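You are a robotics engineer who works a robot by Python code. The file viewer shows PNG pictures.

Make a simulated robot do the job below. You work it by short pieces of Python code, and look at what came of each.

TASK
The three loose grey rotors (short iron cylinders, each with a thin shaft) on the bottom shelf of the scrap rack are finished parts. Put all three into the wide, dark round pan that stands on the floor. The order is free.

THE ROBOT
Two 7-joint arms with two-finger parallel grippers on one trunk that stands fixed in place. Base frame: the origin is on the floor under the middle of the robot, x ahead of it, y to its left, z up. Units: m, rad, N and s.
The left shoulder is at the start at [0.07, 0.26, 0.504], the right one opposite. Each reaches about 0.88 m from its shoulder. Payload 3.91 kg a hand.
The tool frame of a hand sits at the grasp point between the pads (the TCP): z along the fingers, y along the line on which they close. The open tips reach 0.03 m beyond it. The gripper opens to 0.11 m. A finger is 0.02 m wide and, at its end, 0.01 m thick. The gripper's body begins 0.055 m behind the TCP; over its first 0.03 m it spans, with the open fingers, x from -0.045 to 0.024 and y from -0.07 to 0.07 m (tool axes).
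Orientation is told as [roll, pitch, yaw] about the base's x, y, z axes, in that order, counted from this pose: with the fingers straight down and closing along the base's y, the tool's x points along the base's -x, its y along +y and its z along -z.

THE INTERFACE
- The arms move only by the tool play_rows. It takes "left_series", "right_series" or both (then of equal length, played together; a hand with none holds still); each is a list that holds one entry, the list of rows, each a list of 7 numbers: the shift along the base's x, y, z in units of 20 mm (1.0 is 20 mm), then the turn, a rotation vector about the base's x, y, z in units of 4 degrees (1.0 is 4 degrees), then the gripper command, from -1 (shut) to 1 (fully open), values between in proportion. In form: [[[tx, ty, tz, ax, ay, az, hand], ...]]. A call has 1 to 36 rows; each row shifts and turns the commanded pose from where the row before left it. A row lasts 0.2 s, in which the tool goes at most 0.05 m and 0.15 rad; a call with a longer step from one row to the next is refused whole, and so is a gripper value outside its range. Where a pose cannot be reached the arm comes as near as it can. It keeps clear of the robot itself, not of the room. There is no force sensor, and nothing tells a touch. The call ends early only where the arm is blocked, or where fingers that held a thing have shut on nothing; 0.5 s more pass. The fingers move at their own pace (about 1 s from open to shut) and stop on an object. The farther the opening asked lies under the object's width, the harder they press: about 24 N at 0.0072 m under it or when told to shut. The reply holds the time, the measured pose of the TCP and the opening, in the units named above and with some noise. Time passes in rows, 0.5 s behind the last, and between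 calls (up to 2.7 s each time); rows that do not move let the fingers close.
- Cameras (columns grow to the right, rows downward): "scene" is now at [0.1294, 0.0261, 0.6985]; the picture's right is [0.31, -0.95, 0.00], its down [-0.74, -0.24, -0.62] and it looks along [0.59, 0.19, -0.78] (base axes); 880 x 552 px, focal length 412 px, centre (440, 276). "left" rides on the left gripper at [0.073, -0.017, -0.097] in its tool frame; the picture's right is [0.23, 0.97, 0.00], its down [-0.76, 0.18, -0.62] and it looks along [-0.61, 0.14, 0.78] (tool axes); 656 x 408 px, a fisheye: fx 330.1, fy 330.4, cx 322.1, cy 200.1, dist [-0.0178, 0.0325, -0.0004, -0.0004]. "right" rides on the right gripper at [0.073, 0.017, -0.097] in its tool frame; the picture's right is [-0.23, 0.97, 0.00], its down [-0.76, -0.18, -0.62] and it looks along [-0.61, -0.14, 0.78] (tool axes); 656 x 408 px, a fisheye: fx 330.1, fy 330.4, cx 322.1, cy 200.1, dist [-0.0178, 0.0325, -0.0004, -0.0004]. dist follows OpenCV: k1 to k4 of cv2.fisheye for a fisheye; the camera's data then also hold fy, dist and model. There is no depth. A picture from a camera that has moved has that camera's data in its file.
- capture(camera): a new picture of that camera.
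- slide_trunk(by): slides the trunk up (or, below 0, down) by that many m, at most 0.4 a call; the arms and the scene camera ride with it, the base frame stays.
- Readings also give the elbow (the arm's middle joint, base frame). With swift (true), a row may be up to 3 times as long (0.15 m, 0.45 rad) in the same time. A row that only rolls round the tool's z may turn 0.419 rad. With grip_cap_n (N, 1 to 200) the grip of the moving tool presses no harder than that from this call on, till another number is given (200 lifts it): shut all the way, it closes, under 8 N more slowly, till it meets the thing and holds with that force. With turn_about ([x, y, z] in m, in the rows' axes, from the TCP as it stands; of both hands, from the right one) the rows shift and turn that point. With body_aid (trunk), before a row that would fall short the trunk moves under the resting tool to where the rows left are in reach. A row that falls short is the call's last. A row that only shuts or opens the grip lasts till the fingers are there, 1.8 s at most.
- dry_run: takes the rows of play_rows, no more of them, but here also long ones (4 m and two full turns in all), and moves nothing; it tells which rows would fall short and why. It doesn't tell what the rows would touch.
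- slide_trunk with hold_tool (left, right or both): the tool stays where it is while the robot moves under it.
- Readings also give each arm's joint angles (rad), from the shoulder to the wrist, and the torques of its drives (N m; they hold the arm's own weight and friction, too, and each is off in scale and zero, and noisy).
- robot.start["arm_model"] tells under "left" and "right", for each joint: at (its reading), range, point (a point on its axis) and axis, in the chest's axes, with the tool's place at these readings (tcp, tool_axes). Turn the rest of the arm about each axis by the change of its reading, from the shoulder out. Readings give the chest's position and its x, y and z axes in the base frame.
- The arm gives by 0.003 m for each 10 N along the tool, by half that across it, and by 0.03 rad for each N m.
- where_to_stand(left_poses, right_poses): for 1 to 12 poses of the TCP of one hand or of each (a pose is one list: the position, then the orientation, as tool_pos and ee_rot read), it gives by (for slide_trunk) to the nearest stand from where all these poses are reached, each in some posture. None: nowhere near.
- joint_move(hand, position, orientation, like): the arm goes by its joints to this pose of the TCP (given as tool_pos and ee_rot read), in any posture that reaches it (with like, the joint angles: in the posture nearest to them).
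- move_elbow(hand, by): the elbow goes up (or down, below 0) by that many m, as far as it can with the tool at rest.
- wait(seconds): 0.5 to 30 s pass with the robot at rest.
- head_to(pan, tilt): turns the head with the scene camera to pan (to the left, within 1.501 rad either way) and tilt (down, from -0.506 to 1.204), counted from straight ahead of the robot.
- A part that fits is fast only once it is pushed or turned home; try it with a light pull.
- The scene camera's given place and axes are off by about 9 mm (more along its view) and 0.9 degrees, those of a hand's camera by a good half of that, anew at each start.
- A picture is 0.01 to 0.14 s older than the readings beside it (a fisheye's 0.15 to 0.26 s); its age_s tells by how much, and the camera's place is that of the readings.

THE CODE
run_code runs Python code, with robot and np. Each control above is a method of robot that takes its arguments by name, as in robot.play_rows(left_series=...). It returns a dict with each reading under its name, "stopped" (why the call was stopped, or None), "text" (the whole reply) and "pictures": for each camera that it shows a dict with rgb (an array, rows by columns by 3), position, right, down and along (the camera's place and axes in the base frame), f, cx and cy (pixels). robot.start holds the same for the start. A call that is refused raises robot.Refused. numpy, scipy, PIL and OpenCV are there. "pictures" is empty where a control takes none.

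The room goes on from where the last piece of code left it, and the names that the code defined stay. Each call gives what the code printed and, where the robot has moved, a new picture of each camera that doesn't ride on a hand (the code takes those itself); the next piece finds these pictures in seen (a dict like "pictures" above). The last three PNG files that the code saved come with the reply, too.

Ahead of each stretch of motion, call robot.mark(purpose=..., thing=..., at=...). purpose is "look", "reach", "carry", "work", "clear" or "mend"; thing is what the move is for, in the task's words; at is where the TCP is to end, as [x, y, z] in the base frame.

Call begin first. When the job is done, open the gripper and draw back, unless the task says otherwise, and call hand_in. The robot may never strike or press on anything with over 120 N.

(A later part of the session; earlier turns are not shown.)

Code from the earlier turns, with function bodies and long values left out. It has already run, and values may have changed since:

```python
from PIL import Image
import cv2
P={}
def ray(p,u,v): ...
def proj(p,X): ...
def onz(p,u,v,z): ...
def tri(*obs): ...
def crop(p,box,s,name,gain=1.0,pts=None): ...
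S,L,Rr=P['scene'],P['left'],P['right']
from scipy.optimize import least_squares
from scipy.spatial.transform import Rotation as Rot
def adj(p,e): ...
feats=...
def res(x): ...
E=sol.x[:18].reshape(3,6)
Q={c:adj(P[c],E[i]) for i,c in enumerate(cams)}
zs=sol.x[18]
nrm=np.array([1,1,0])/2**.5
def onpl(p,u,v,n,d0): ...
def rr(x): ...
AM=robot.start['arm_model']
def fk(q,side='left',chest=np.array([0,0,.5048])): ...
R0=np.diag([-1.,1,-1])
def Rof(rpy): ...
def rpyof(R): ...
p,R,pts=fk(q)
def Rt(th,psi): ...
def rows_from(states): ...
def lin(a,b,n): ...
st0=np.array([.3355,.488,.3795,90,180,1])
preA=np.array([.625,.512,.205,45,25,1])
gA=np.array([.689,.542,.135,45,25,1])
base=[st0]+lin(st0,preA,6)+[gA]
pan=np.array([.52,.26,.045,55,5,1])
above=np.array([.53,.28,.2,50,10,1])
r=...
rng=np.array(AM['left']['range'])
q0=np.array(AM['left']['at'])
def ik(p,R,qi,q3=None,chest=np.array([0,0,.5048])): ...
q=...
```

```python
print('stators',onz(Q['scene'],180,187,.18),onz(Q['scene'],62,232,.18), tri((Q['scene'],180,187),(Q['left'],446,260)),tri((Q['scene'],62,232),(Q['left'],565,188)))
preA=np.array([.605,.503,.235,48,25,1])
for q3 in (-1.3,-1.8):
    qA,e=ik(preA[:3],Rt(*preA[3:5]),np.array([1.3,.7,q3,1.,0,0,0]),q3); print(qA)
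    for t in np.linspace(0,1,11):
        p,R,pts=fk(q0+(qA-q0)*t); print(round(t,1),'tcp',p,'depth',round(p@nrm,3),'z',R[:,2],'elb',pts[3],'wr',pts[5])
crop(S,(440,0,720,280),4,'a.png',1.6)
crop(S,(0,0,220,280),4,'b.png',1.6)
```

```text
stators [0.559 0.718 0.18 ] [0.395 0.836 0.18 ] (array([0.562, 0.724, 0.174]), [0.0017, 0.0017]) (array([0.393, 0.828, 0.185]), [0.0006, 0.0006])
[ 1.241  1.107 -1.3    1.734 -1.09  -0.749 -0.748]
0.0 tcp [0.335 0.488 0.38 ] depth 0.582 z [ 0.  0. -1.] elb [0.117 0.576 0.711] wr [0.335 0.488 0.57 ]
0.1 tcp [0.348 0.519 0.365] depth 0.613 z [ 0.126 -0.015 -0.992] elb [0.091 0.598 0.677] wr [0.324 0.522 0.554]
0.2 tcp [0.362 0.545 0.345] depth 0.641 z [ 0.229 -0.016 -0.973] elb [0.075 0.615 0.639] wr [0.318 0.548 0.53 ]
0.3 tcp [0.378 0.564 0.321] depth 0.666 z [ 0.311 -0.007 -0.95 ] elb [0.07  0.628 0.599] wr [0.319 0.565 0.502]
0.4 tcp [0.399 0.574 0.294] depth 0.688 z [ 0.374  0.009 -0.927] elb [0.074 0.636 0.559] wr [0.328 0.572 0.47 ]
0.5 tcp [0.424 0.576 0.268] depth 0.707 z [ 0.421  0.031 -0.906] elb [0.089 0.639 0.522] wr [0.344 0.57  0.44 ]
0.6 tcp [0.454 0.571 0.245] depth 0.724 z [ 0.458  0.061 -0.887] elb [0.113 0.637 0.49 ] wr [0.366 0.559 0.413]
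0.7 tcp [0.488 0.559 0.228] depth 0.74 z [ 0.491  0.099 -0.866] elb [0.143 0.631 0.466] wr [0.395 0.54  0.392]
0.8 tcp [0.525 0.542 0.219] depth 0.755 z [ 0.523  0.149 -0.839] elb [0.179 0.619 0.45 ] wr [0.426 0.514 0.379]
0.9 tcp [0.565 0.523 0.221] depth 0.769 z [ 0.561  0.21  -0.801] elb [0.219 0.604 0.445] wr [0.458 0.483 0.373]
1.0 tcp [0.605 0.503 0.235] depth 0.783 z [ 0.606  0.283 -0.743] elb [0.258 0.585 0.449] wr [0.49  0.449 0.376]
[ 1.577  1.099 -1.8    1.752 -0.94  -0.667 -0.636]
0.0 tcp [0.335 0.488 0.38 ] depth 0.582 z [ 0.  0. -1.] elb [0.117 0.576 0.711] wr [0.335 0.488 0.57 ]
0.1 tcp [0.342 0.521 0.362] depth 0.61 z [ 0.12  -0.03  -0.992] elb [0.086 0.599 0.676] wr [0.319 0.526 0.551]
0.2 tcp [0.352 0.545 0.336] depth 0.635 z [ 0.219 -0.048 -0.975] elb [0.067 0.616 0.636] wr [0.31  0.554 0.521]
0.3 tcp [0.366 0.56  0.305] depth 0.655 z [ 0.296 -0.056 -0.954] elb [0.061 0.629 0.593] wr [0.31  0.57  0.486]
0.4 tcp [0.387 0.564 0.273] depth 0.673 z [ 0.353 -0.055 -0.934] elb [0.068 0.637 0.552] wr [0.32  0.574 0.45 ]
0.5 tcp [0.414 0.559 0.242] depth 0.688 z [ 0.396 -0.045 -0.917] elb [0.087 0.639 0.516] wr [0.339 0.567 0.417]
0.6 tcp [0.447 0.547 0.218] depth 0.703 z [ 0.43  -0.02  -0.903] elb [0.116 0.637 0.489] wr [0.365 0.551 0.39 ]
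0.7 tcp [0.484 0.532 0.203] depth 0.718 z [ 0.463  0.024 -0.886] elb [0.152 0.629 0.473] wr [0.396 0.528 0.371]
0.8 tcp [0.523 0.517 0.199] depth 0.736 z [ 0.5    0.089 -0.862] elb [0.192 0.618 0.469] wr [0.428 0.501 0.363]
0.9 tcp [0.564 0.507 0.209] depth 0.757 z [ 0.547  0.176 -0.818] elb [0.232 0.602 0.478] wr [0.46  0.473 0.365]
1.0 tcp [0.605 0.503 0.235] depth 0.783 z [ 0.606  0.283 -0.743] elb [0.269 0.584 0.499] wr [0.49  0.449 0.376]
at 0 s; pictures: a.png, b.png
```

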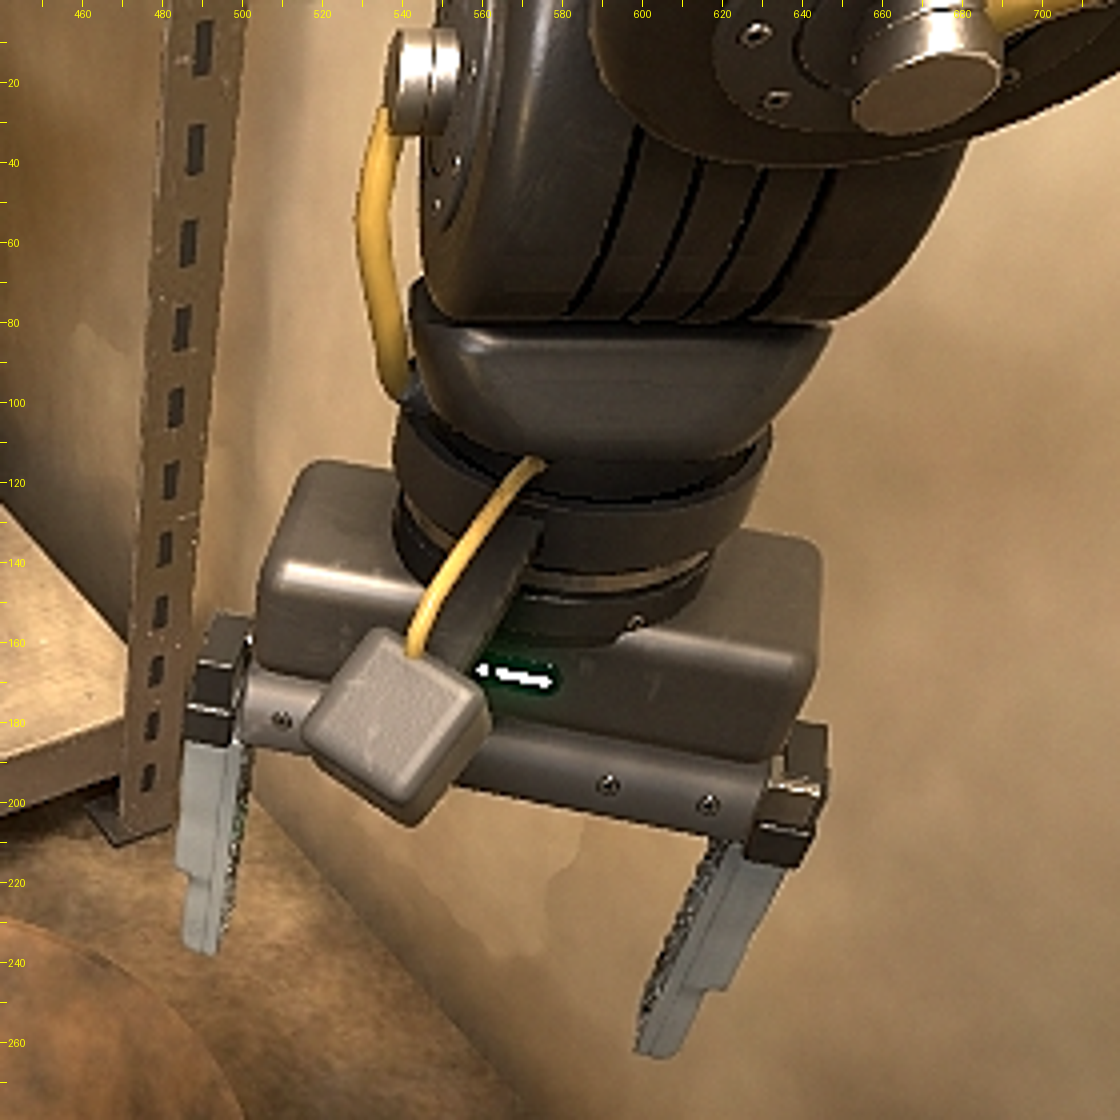

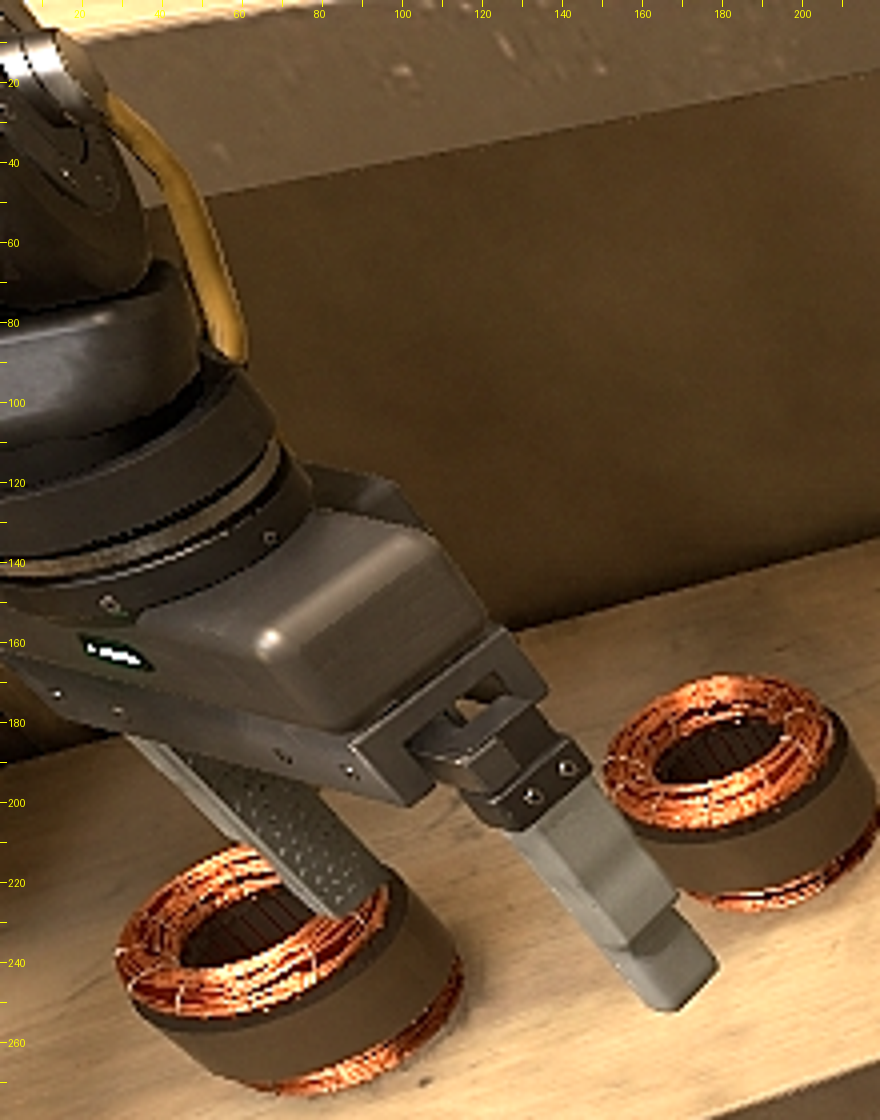

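```python
qA,e=ik(preA[:3],Rt(*preA[3:5]),np.array([1.3,.7,-1.4,1.,0,0,0]),-1.4)
robot.mark(purpose='reach',thing='first rotor',at=[float(v) for v in preA[:3]])
r=robot.joint_move(hand='left',position=[float(v) for v in preA[:3]],orientation=[float(v) for v in rpyof(Rt(*preA[3:5]))],like=[float(v) for v in qA])
print(r['text']); last=r
def snap(c='left',name=None):
    r=robot.capture(camera=c); p=r['pictures'][c]
    im=Image.fromarray(p['rgb']); im.resize((im.width*2,im.height*2),Image.LANCZOS).save(name or c+'.png'); return p
L1=snap()
print({k:v for k,v in L1.items() if k!='rgb'})
```

```text
t: 3.7
left_tool_pos: [0.6048, 0.503, 0.2345]
left_ee_rot: [-0.002, 0.729, -2.712]
left_gripper_width: 0.1099
left_joint angles: [1.288, 1.11, -1.363, 1.737, -1.079, -0.735, -0.735]
left_joint torques: [15.73, 7.05, 7.64, 2.02, 0.88, -0.79, -0.39]
left_elbow: [0.2587, 0.5839, 0.455]
right_tool_pos: [0.4553, 0.0263, 0.3905]
right_ee_rot: [-0.001, 0.0, 0.001]
right_gripper_width: 0.1101
right_joint angles: [2.292, -0.103, -2.044, 1.714, -0.913, 0.634, -2.854]
right_joint torques: [17.82, 7.87, 4.17, -4.1, -0.13, -0.06, 0.09]
right_elbow: [0.3604, -0.1918, 0.7382]
trunk travel left (down, up): [-0.014, 0.926]
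chest position: [0.0008, -0.0008, 0.5032]
chest axes: [[1.0, 0.0, -0.0002], [0.0, 1.0, -0.0002], [0.0002, 0.0002, 1.0]]
head pan, tilt: [0.318, 0.901]
{'position': array([0.587, 0.513, 0.356]), 'right': array([ 0.563, -0.813,  0.149]), 'down': array([-0.818, -0.574, -0.046]), 'along': array([ 0.123, -0.096, -0.988]), 'f': 330.1, 'cx': 322.1, 'cy': 200.1, 'fy': 330.4, 'dist': array([-0.018,  0.033, -0.   , -0.   ]), 'model': 'fisheye', 'age_s': 0.213}
at 4 s; pictures: scene, left.png
```

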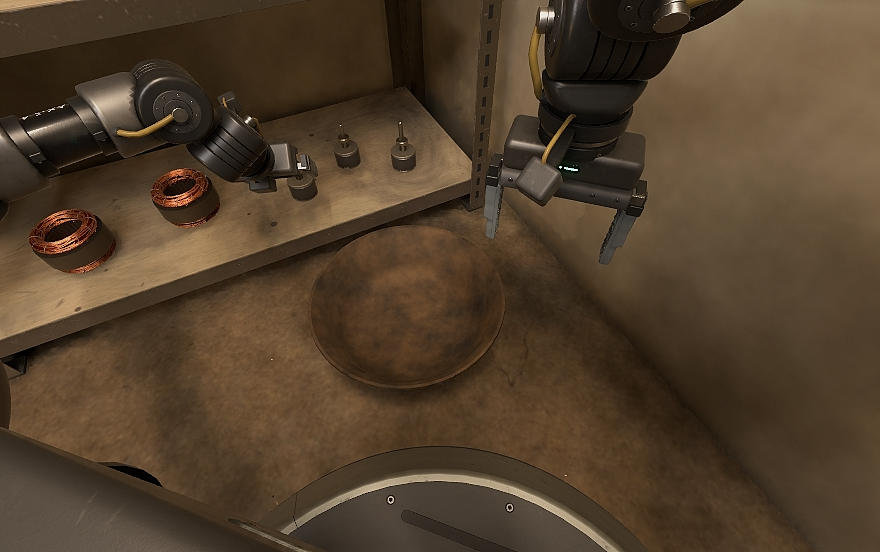

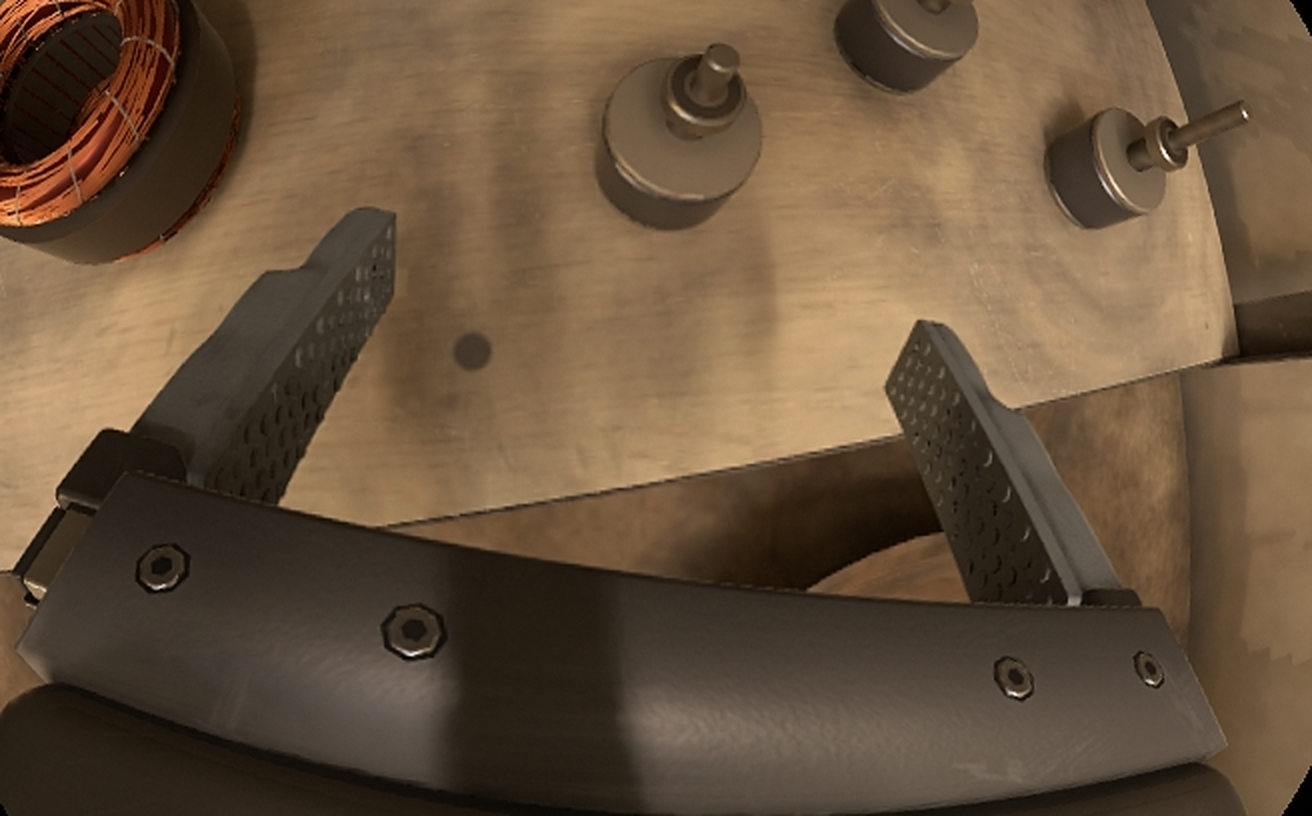

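```python
P['L1']=L1
camof=lambda c:{'s':0,'S':0,'l':1,'L':1,'r':2,'R':2}[c[0]]
feats['s1'][0].append(('L1',236,175.5))
feats['Atop'][0].append(('L1',341.3,63))
feats['Atip']=([('scene',293,160.3),('L1',360.5,28.3)],None)
feats['Ctop']=([('scene',402.3,150.3),('L1',566.5,79)],None)
feats['Ctip']=([('scene',399.4,122.5),('L1',622,55.5)],None)
feats['Btop'][0].append(('L1',463,0))
def BA():
    global Q,E,zs,XF
    names=list(feats)
    X0=np.array([tri(*[(P[c],u,v) for c,u,v in feats[n][0]])[0] for n in names])
    def res(x):
        E=x[:18].reshape(3,6); zs=x[18]; X=x[19:].reshape(-1,3)
        Q={c:adj(P[c],E[camof(c)]) for c in P}
        r=list(E[0]/[.005,.005,.008,.009,.009,.009])+list(E[1]/[.003,.003,.004,.005,.005,.005])+list(E[2]/[.003,.003,.004,.005,.005,.005])
        for n,Xi in zip(names,X):
            for c,u,v in feats[n][0]:
                r+=list((proj(Q[c],Xi)[0]-[u,v])/(2 if 'crack' in n or v==0 else .8))
            if feats[n][1]=='shelf': r.append((Xi[2]-zs)/.0005)
            if feats[n][1]=='floor': r.append(Xi[2]/.0005)
        return np.array(r)
    sol=least_squares(res,np.r_[np.zeros(18),.1,X0.ravel()])
    E=sol.x[:18].reshape(3,6); zs=sol.x[18]; Q={c:adj(P[c],E[camof(c)]) for c in P}
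    sd=np.sqrt(np.diag(np.linalg.inv(sol.jac.T@sol.jac)))
    print(sol.cost,E*1000,zs)
    XF=dict(zip(names,sol.x[19:].reshape(-1,3)))
    for i,n in enumerate(names): print(n,(XF[n]*1000).round(1),(sd[19+3*i:22+3*i]*1000).round(1))
BA()
def circ(c,r,z,n=40): 
    a=np.linspace(0,2*np.pi,n,endpoint=False); return np.c_[c[0]+r*np.cos(a),c[1]+r*np.sin(a),np.full(n,z)]
Rn=Rof(last['left_ee_rot']); pn=np.array(last['left_tool_pos'])
tips=np.array([pn+Rn@[x,y,.03] for x in(-.01,.01) for y in (-.055,.055)])
pts=np.vstack([circ(XF[k],.026,z) for k in('Atop','Btop','Ctop') for z in (zs,XF['Atop'][2])]+[tips])
crop(L1,(160,0,656,220),3,'a.png',1.2,proj(Q['L1'],pts))
```

```text
17.590565952208287 [[ -1.163  -0.069   4.457  -6.59  -17.036   7.024]
 [ -3.721   1.114   7.737   1.454   0.411   1.901]
 [ -3.519   5.232  -1.42   -8.673  -1.553   4.417]] 0.10154985078701675
s1 [594.1 554.5 101.6] [1.2 1.  2.8]
s2 [697.1 714.  101.5] [2.8 2.4 2.8]
s2b [603.5 620.  101.5] [2.1 1.7 2.8]
s3 [305.5 766.2 101.6] [1.8 2.6 2.8]
s4 [897.5 636.5 101.5] [3.7 3.3 2.8]
s5 [744.5 542.3 101.6] [2.7 2.5 2.8]
speck [362.4 447.6   0.1] [1.4 1.5 0.5]
crack1 [451.2  17.9  -0. ] [3.1 3.1 0.5]
crack2 [560.2  10.8  -0. ] [3.4 3.3 0.5]
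Atop [696.2 537.8 143.6] [2.  1.1 3. ]
Btop [821.7 492.8 145.6] [3.4 2.  3.4]
Btip [825.4 497.2 197.6] [8.7 7.3 6.5]
Atip [696.5 536.5 191. ] [2.6 1.3 3.6]
Ctop [846.1 364.9 146. ] [3.2 1.8 3.1]
Ctip [844.7 364.2 214.1] [3.1 1.8 2.7]
at 4 s; pictures: a.png
```

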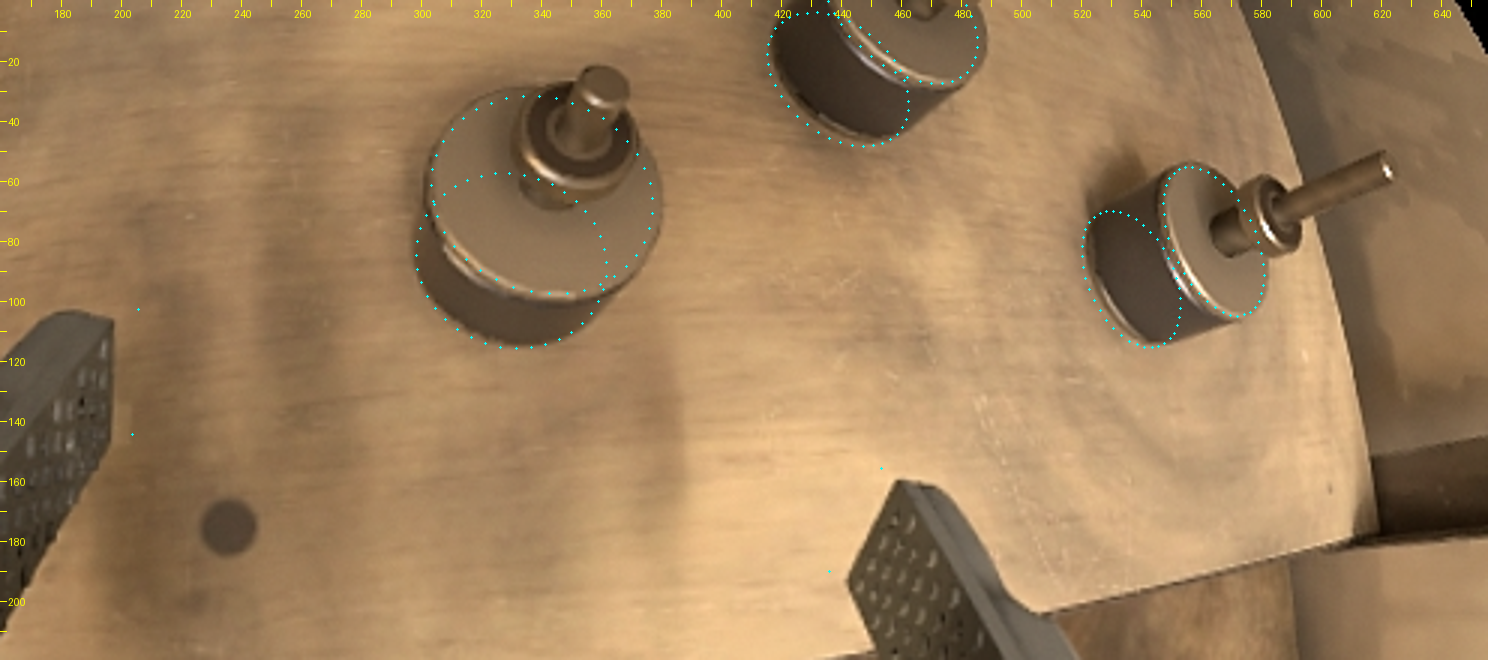

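```python
st=robot.start
tipobs=[('L1',pn,Rn,[((1,1),(197.5,106.5)),((-1,1),(196.5,146)),((1,-1),(459,160)),((-1,-1),(442,193.5))])]
print(proj(L1,tips),tips)
Rr0=Rof(st['right_ee_rot']); pr0=np.array(st['right_tool_pos'])
print(proj(Rr,np.array([pr0+Rr0@[x,y,.03] for x in(-.01,.01) for y in (-.055,.055)])))
tipobs=[('L1',pn,Rn,[((1,-1),(197.5,106.5)),((-1,-1),(196.5,146)),((1,1),(459,160)),((-1,1),(442,193.5))]),
        ('right',pr0,Rr0,[((1,1),(449.5,99)),((-1,1),(450.5,138)),((1,-1),(206,148)),((-1,-1),(221,180))])]
def BA():
    global Q,E,zs,XF
    names=list(feats)
    X0=np.array([tri(*[(P[c],u,v) for c,u,v in feats[n][0]])[0] for n in names])
    def res(x):
        E=x[:18].reshape(3,6); zs=x[18]; g=x[19:22]; X=x[22:].reshape(-1,3)
        Q={c:adj(P[c],E[camof(c)]) for c in P}
        r=list(E[0]/[.005,.005,.008,.009,.009,.009])+list(E[1]/[.003,.003,.004,.005,.005,.005])+list(E[2]/[.003,.003,.004,.005,.005,.005])
        r+=list((g-[.01,.055,.03])/[.001,.0003,.001])
        for c,p_,R_,ob in tipobs:
            for (sx,sy),uv in ob: r+=list((proj(Q[c],p_+R_@(g*[sx,sy,1]))[0]-uv)/1.5)
        for n,Xi in zip(names,X):
            for c,u,v in feats[n][0]:
                r+=list((proj(Q[c],Xi)[0]-[u,v])/(2.5 if 'crack' in n or v==0 else 1.0))
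            if feats[n][1]=='shelf': r.append((Xi[2]-zs)/.0005)
            if feats[n][1]=='floor': r.append(Xi[2]/.0005)
        return np.array(r)
    sol=least_squares(res,np.r_[np.zeros(18),.1,.01,.055,.03,X0.ravel()])
    E=sol.x[:18].reshape(3,6); zs=sol.x[18]; Q={c:adj(P[c],E[camof(c)]) for c in P}
    sd=np.sqrt(np.diag(np.linalg.inv(sol.jac.T@sol.jac)))
    print(sol.cost,E*1000,zs,sol.x[19:22]*1000)
    XF=dict(zip(names,sol.x[22:].reshape(-1,3)))
    for i,n in enumerate(names):
        if feats[n][1] is None: print(n,(XF[n]*1000).round(1),(sd[22+3*i:25+3*i]*1000).round(1))
BA()
s=least_squares(rr,[.5,.2,.08,.18],loss='soft_l1',f_scale=.003); print('pan',s.x*1000)
crop(seen['scene'],(295,210,520,405),5,'a.png',2.0,proj(Q['scene'],np.vstack([circ(s.x,s.x[3],s.x[2]),circ(s.x,.1,.005),circ(s.x,.001,.005)])))
crop(L,(20,0,280,250),4,'b.png',1.8,proj(Q['left'],np.vstack([circ(s.x,s.x[3],s.x[2]),circ(s.x,.1,.005),circ(s.x,.001,.005)])))
crop(Rr,(340,0,620,190),4,'c.png',1.8,proj(Q['right'],np.vstack([circ(s.x,s.x[3],s.x[2]),circ(s.x,.1,.005),circ(s.x,.001,.005)])))
```

```text
[[202.004 148.933]
 [424.219 192.319]
 [203.851 109.955]
 [440.324 159.516]] [[0.593 0.558 0.206]
 [0.639 0.458 0.205]
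 [0.607 0.564 0.219]
 [0.653 0.465 0.219]]
[[217.109 192.896]
 [440.214 149.274]
 [200.732 160.137]
 [438.21  110.055]]
22.3209465407801 [[ -3.307  -0.443   8.974  -8.642 -14.492   6.745]
 [ -3.19   -0.702  13.397   1.122  -1.199   1.843]
 [ -3.54    4.526   2.424  -8.9    -1.997   1.801]] 0.09641632926954845 [ 9.412 55.23  28.909]
Atop [698.1 538.1 138.6] [1.8 0.9 2.8]
Btop [823.4 493.2 140.6] [3.5 2.1 3.3]
Btip [826.5 497.1 193. ] [10.1  8.7  7.4]
Atip [698.2 536.6 186.3] [2.8 1.  3.8]
Ctop [847.9 365.5 140.6] [3.3 1.8 2.8]
Ctip [846.5 364.9 208.6] [3.1 1.8 2.1]
pan [518.872 232.824  90.779 173.744]
at 4 s; pictures: a.png, b.png, c.png
```

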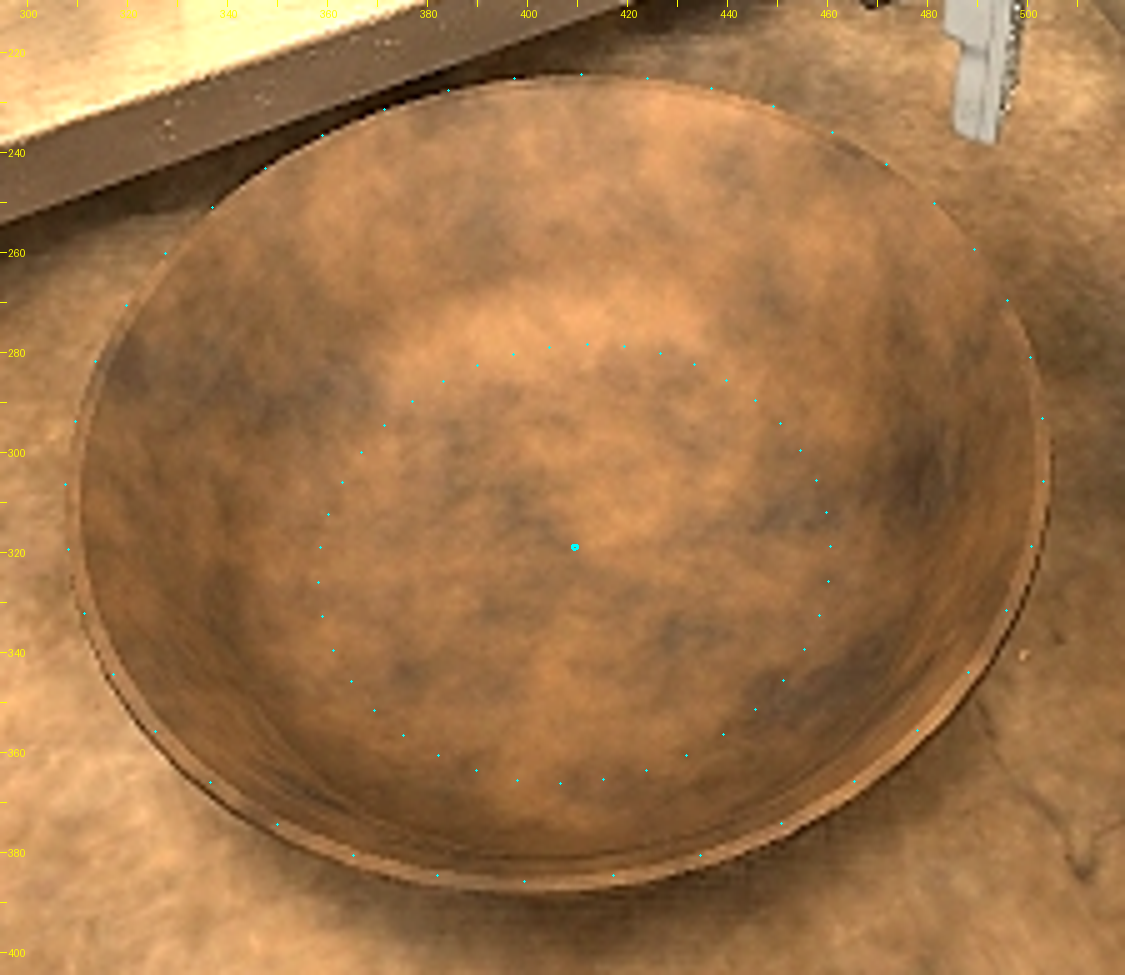

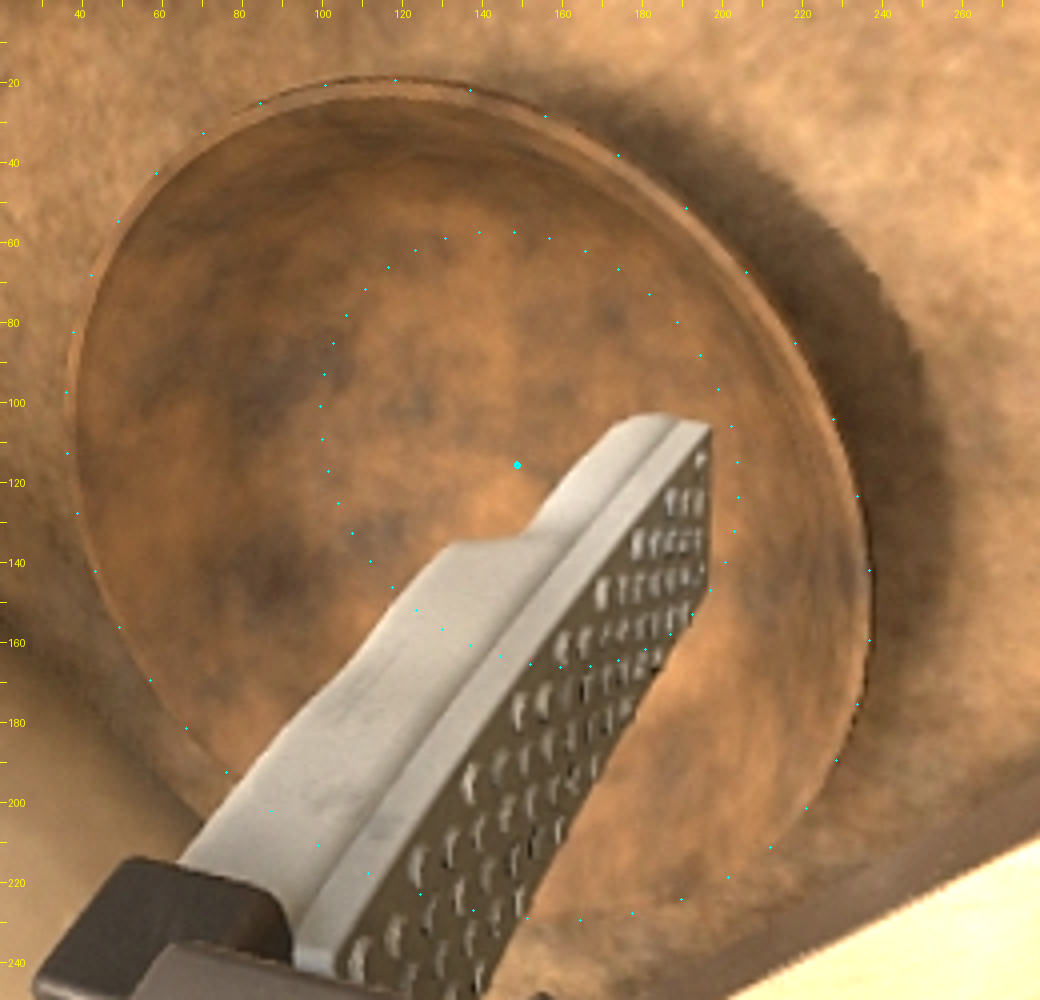

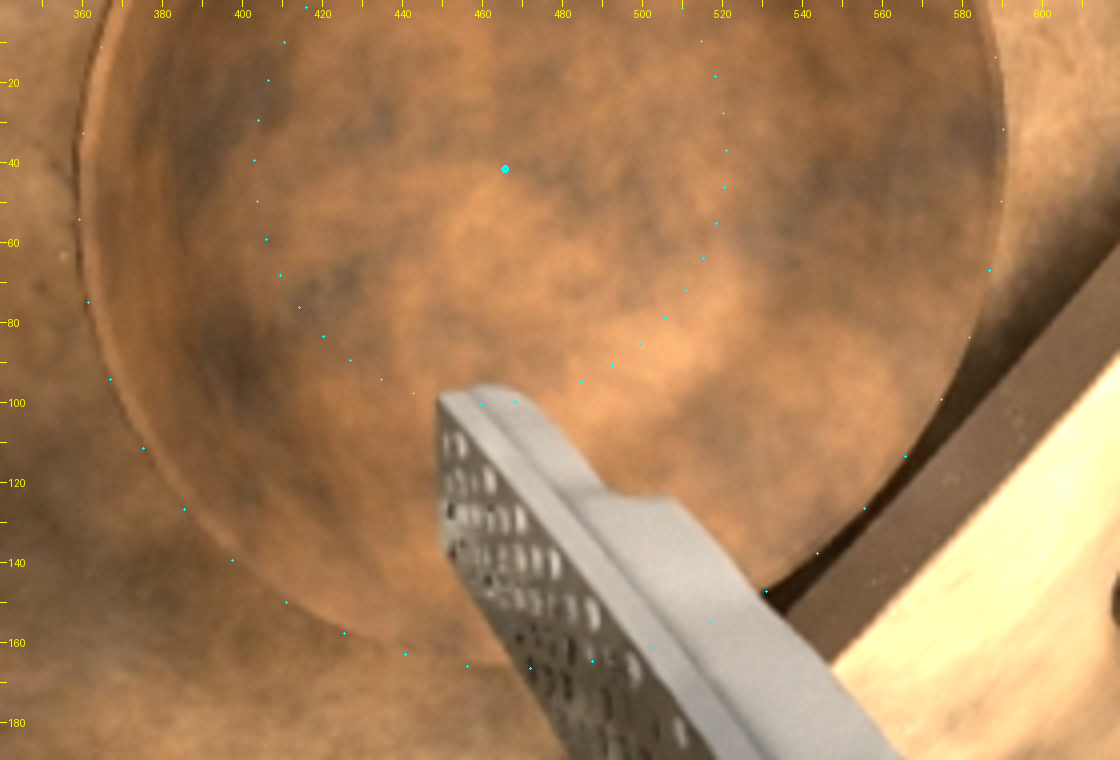

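```python
from scipy.ndimage import map_coordinates,gaussian_filter
pc=s.x[:2].copy()
def ortho(p,z,c=pc,half=.18,n=181):
    g=np.linspace(-half,half,n); X,Y=np.meshgrid(c[0]-g,c[1]-g,indexing='ij')
    Z=z(np.hypot(X-c[0],Y-c[1])) if callable(z) else np.full_like(X,z)
    uv=proj(p,np.c_[X.ravel(),Y.ravel(),Z.ravel()])
    return np.stack([map_coordinates(p['rgb'][...,k].astype(float),[uv[:,1],uv[:,0]],order=1).reshape(n,n) for k in range(3)],-1)
g=np.linspace(-.18,.18,181); RR=np.hypot(*np.meshgrid(g,g))
def hp(o):
    m=((o[...,0]>o[...,2]*1.6)&(o[...,0]>20)).astype(np.uint8); m=cv2.erode(m,np.ones((5,5),np.uint8)).astype(float)
    l=np.log(o[...,0]+5); return gaussian_filter(l*m,1)/(gaussian_filter(m,1)+1e-6)-gaussian_filter(l*m,6)/(gaussian_filter(m,6)+1e-6),m>0
def sweep(pa,pb):
    zz=np.arange(-.02,.09,.002); out=[]
    for z in zz:
        (a,ma),(b,mb)=hp(ortho(pa,z)),hp(ortho(pb,z)); row=[]
        for r0,r1 in [(0,.04),(.04,.06),(.06,.08),(.08,.1),(.1,.12),(.12,.14),(.14,.155)]:
            m=ma&mb&(RR>=r0)&(RR<r1); row.append(np.corrcoef(a[m],b[m])[0,1] if m.sum()>50 else 0)
        out.append(row)
    out=np.array(out); print(zz[out.argmax(0)],out.max(0))
sweep(Q['scene'],Q['right']);sweep(Q['scene'],Q['left']);sweep(Q['left'],Q['right'])
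cur=preA.copy()
gA=np.array([.688,.534,.136,48,25,1])
upA=np.array([.655,.515,.19,48,25,-1]); abA=np.array([.53,.27,.19,48,5,-1]); plA=np.array([.545,.19,.05,48,-10,-1])
print(robot.dry_run(left_series=[rows_from([cur,gA,upA,abA,plA])])['text'])
for n,xy in dict(B=(.823,.493),C=(.847,.365)).items():
    yaw=np.arctan2(xy[1]-.26,xy[0]-.07); u=np.array([np.cos(yaw),np.sin(yaw)])
    for th in (27,33,38,43):
        sts=[np.r_[np.array(xy)-b*u,.13,th,np.degrees(yaw),1] for b in (.1,.05,.04,.03,.025,.02,.015,.01,.005,0)]
        r=robot.dry_run(left_series=[rows_from([cur]+sts)]); print(n,th,r['text'])
```

```text
[0.002 0.002 0.002 0.002 0.012 0.024 0.058] [0.965 0.943 0.936 0.943 0.909 0.87  0.85 ]
[-0.    -0.    -0.    -0.002  0.008  0.032  0.064] [0.906 0.89  0.891 0.854 0.704 0.415 0.35 ]
[0.004 0.002 0.002 0.002 0.012 0.026 0.056] [0.928 0.906 0.889 0.834 0.77  0.537 0.463]
every row is in reach
B 27 every row is in reach
B 33 every row is in reach
B 38 every row is in reach
B 43 left hand would fall short: row 9, 10 (row 9: the arm is stretched; short by 0.005 m and 0.0 rad; no clear posture reaches the last pose from here; with body_aid the robot looks for a place from which the rows are in reach)
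C 27 every row is in reach
C 33 every row is in reach
C 38 every row is in reach
C 43 every row is in reach
at 4 s; pictures: scene
```

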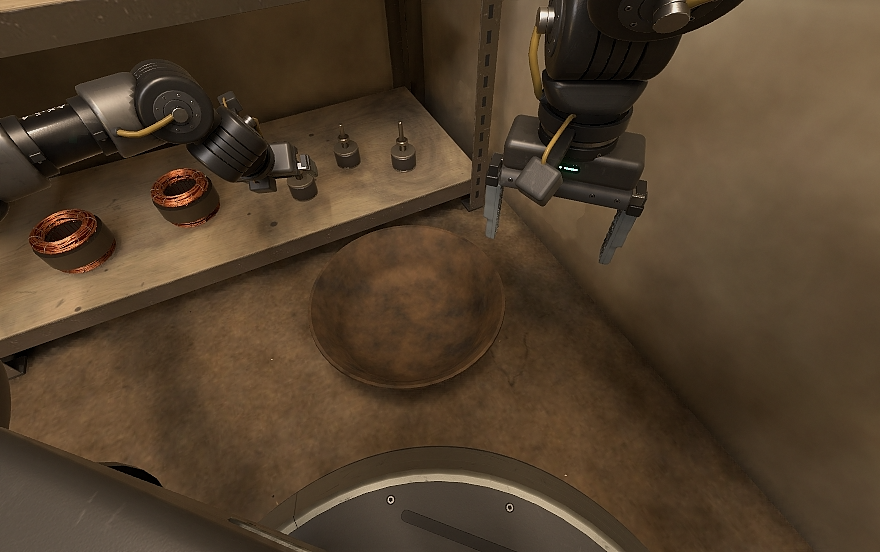

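```python
def boxe(x0,x1,y0,y1,z0,z1,n=8):
    o=[]
    for t in np.linspace(0,1,n):
        for a in (0,1):
            for b in (0,1):
                for w in ([t,a,b],[a,t,b],[a,b,t]): o.append([x0+w[0]*(x1-x0),y0+w[1]*(y1-y0),z0+w[2]*(z1-z0)])
    return np.array(o)
def grip_pts(w,n=8):
    h=w/2
    return np.vstack([boxe(-.01,.01,h,h+.01,.01,.03,3),boxe(-.01,.01,-h-.01,-h,.01,.03,3),boxe(-.01,.01,h,h+.015,-.055,.01,n),boxe(-.01,.01,-h-.015,-h,-.055,.01,n),
      boxe(-.024,.024,-.062,.062,-.055,-.105,n),boxe(-.047,-.024,-.035,.035,-.06,-.105,n)]+[circ((0,0),r_,z,24) for r_,z in((.04,-.115),(.04,-.135),(.043,-.16),(.048,-.19),(.048,-.22))])
G=grip_pts(.11)
Sn=adj(seen['scene'],E[0])
crop(seen['scene'],(160,70,340,220),7,'a.png',2.0,proj(Sn,pn+G@Rn.T))
crop(S,(440,0,720,280),4,'b.png',1.6,proj(Q['scene'],pr0+G@Rr0.T))
crop(S,(0,0,220,280),4,'c.png',1.6,proj(Q['scene'],np.array(st['left_tool_pos'])+G@R0.T))
```

```text
at 4 s; pictures: a.png, b.png, c.png
```

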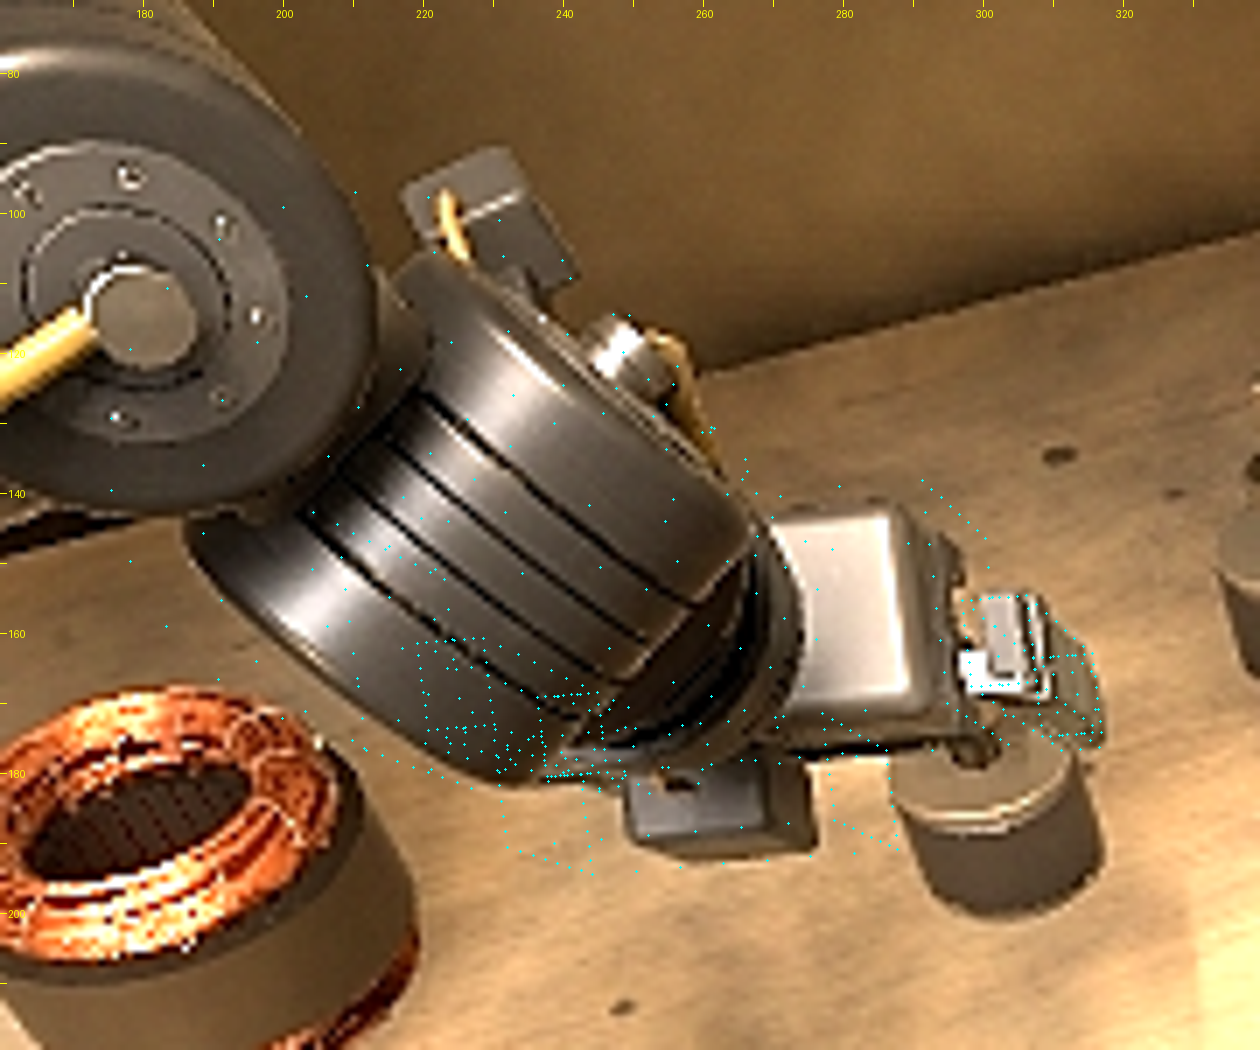

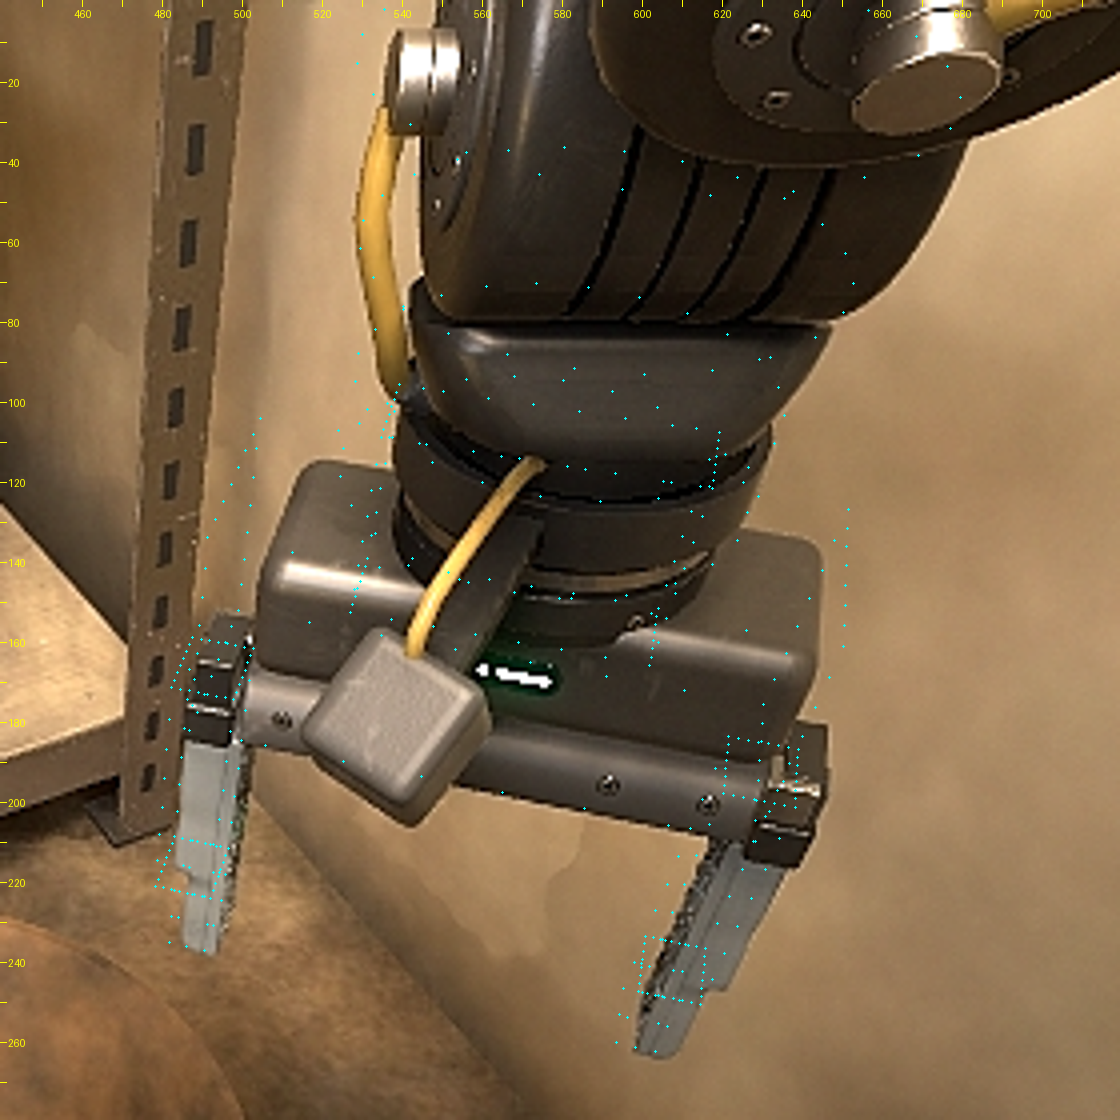

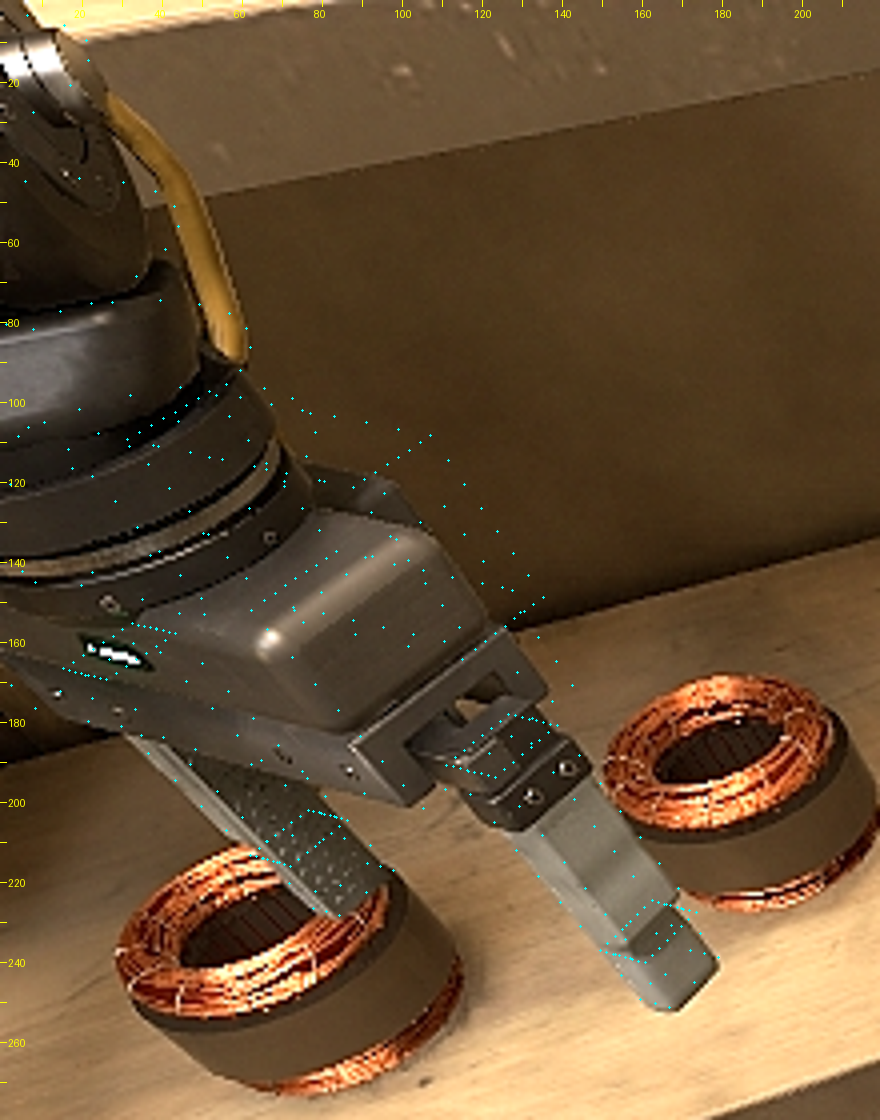

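```python
from scipy.optimize import differential_evolution
from scipy.spatial import cKDTree
prof=np.array([[.098,.004],[.11,.013],[.13,.029],[.148,.058],[.168,.095],[.176,.095]])
pr=np.vstack([np.linspace(a,b,20) for a,b in zip(prof[:-1],prof[1:])]); T=cKDTree(pr)
Gp=np.vstack([grip_pts(.074),circ((0,0),.058,-.19,24)])
def hand(c,th,psi,h):
    u=np.array([np.cos(np.radians(psi)),np.sin(np.radians(psi))]); return np.r_[c-.01*u,h]+Gp@Rt(th,psi).T
def dpan(W):
    r_=np.hypot(*(W[:,:2]-pc).T); d=T.query(np.c_[r_,W[:,2]])[0]; return np.min(np.where((W[:,2]<np.interp(r_,*prof.T))&(r_<.176),-d,d))
def drot(W,c,z0=.004):
    r_=np.hypot(*(W[:,:2]-c).T); z=W[:,2]-z0
    return min(np.maximum(r_-.028,z-.043).min(),np.maximum(r_-.012,z-.112).min())
ths=(48,40,40)
def cl(x):
    C=[pc+x[3*i]*np.array([np.cos(np.radians(x[3*i+1])),np.sin(np.radians(x[3*i+1]))]) for i in range(3)]
    o=[]
    for i in range(3):
        W=hand(C[i],ths[i],x[3*i+2],.038); o.append(dpan(W))
        for j in range(i): o+= [drot(W,C[j]),np.linalg.norm(C[i]-C[j])-.056]
    return np.array(o),C
for lo,hi in((-45,15),(-30,20)):
  for seed in (0,1):
    d=differential_evolution(lambda x:-cl(x)[0].min(),[(.02,.062),(-150,120),(lo,hi)]*3,seed=seed,maxiter=80,popsize=10,polish=False)
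    print(d.x,cl(d.x))
```

```text
[   0.061  -30.673  -40.981    0.045   58.296  -29.241    0.045 -111.645  -23.854] (array([0.014, 0.009, 0.011, 0.019, 0.009, 0.011, 0.014, 0.009, 0.033]), [array([0.571, 0.202]), array([0.542, 0.271]), array([0.502, 0.191])])
[  0.062 -16.789   3.179   0.046 -95.866  -8.398   0.044  97.714   7.524] (array([0.008, 0.009, 0.012, 0.013, 0.009, 0.015, 0.034, 0.009, 0.033]), [array([0.578, 0.215]), array([0.514, 0.187]), array([0.513, 0.277])])
[  0.061  -2.264   4.746   0.045 -93.951  -7.271   0.045  85.061  -2.438] (array([0.014, 0.009, 0.011, 0.021, 0.009, 0.012, 0.018, 0.009, 0.033]), [array([0.58, 0.23]), array([0.516, 0.188]), array([0.523, 0.277])])
[  0.06   20.017   8.37    0.045 -71.778  15.532   0.045 102.278  13.933] (array([0.013, 0.009, 0.011, 0.02 , 0.009, 0.011, 0.014, 0.01 , 0.034]), [array([0.576, 0.254]), array([0.533, 0.19 ]), array([0.509, 0.277])])
at 4 s; pictures: none, as the robot has not moved
```

```python
from scipy.interpolate import PchipInterpolator
def gw(w): return w/.11*2-1
def path(wps,n,ease=True):
    W=np.array(wps,float)
    d=np.r_[0,np.cumsum([max(np.linalg.norm(np.r_[b[:3]-a[:3],np.radians(b[3:5]-a[3:5])*.1]),1e-4) for a,b in zip(W[:-1],W[1:])])]
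    t=np.linspace(0,1,n+1); t=(1-np.cos(np.pi*t))/2 if ease else t
    return list(PchipInterpolator(d/d[-1],W)(t))
def show(r):
    Rm=Rof(r['left_ee_rot']); z=Rm[:,2]
    print('t',r['t'],'stopped',r['stopped'],'pos',r['left_tool_pos'],'th/psi',np.degrees([np.arcsin(-z[2]),np.arctan2(z[1],z[0])]).round(1),'w',r['left_gripper_width'],'\n q',r['left_joint angles'],'tau',r['left_joint torques'],'elb',r['left_elbow'],'chest',r['chest position'])
def play(states,**k):
    global cur,last
    r=robot.play_rows(left_series=[rows_from(states)],**k); cur=np.array(states[-1],float); last=r; show(r); return r
gA=np.array([.6885,.534,.135,48,25,gw(.085)])
robot.mark(purpose='reach',thing='first rotor',at=gA[:3].tolist())
r=play(path([cur,gA],9))
L2=snap()
pts=np.vstack([circ(XF['Atop'],.027,z) for z in (zs,XF['Atop'][2])])
crop(L2,(0,0,656,408),2,'left.png',1.2,proj(adj(L2,E[1]),pts))
```

```text
t 6.0 stopped None pos [0.6902, 0.5325, 0.1344] th/psi [47.9 25.1] w 0.085 
 q [1.161, 0.901, -1.438, 1.199, -0.635, -0.576, -1.129] tau [18.78, 10.07, 6.68, 3.0, 1.29, -0.47, -0.3] elb [0.3082, 0.54, 0.4026] chest [0.0008, -0.0008, 0.5033]
at 6 s; pictures: scene, left.png
```

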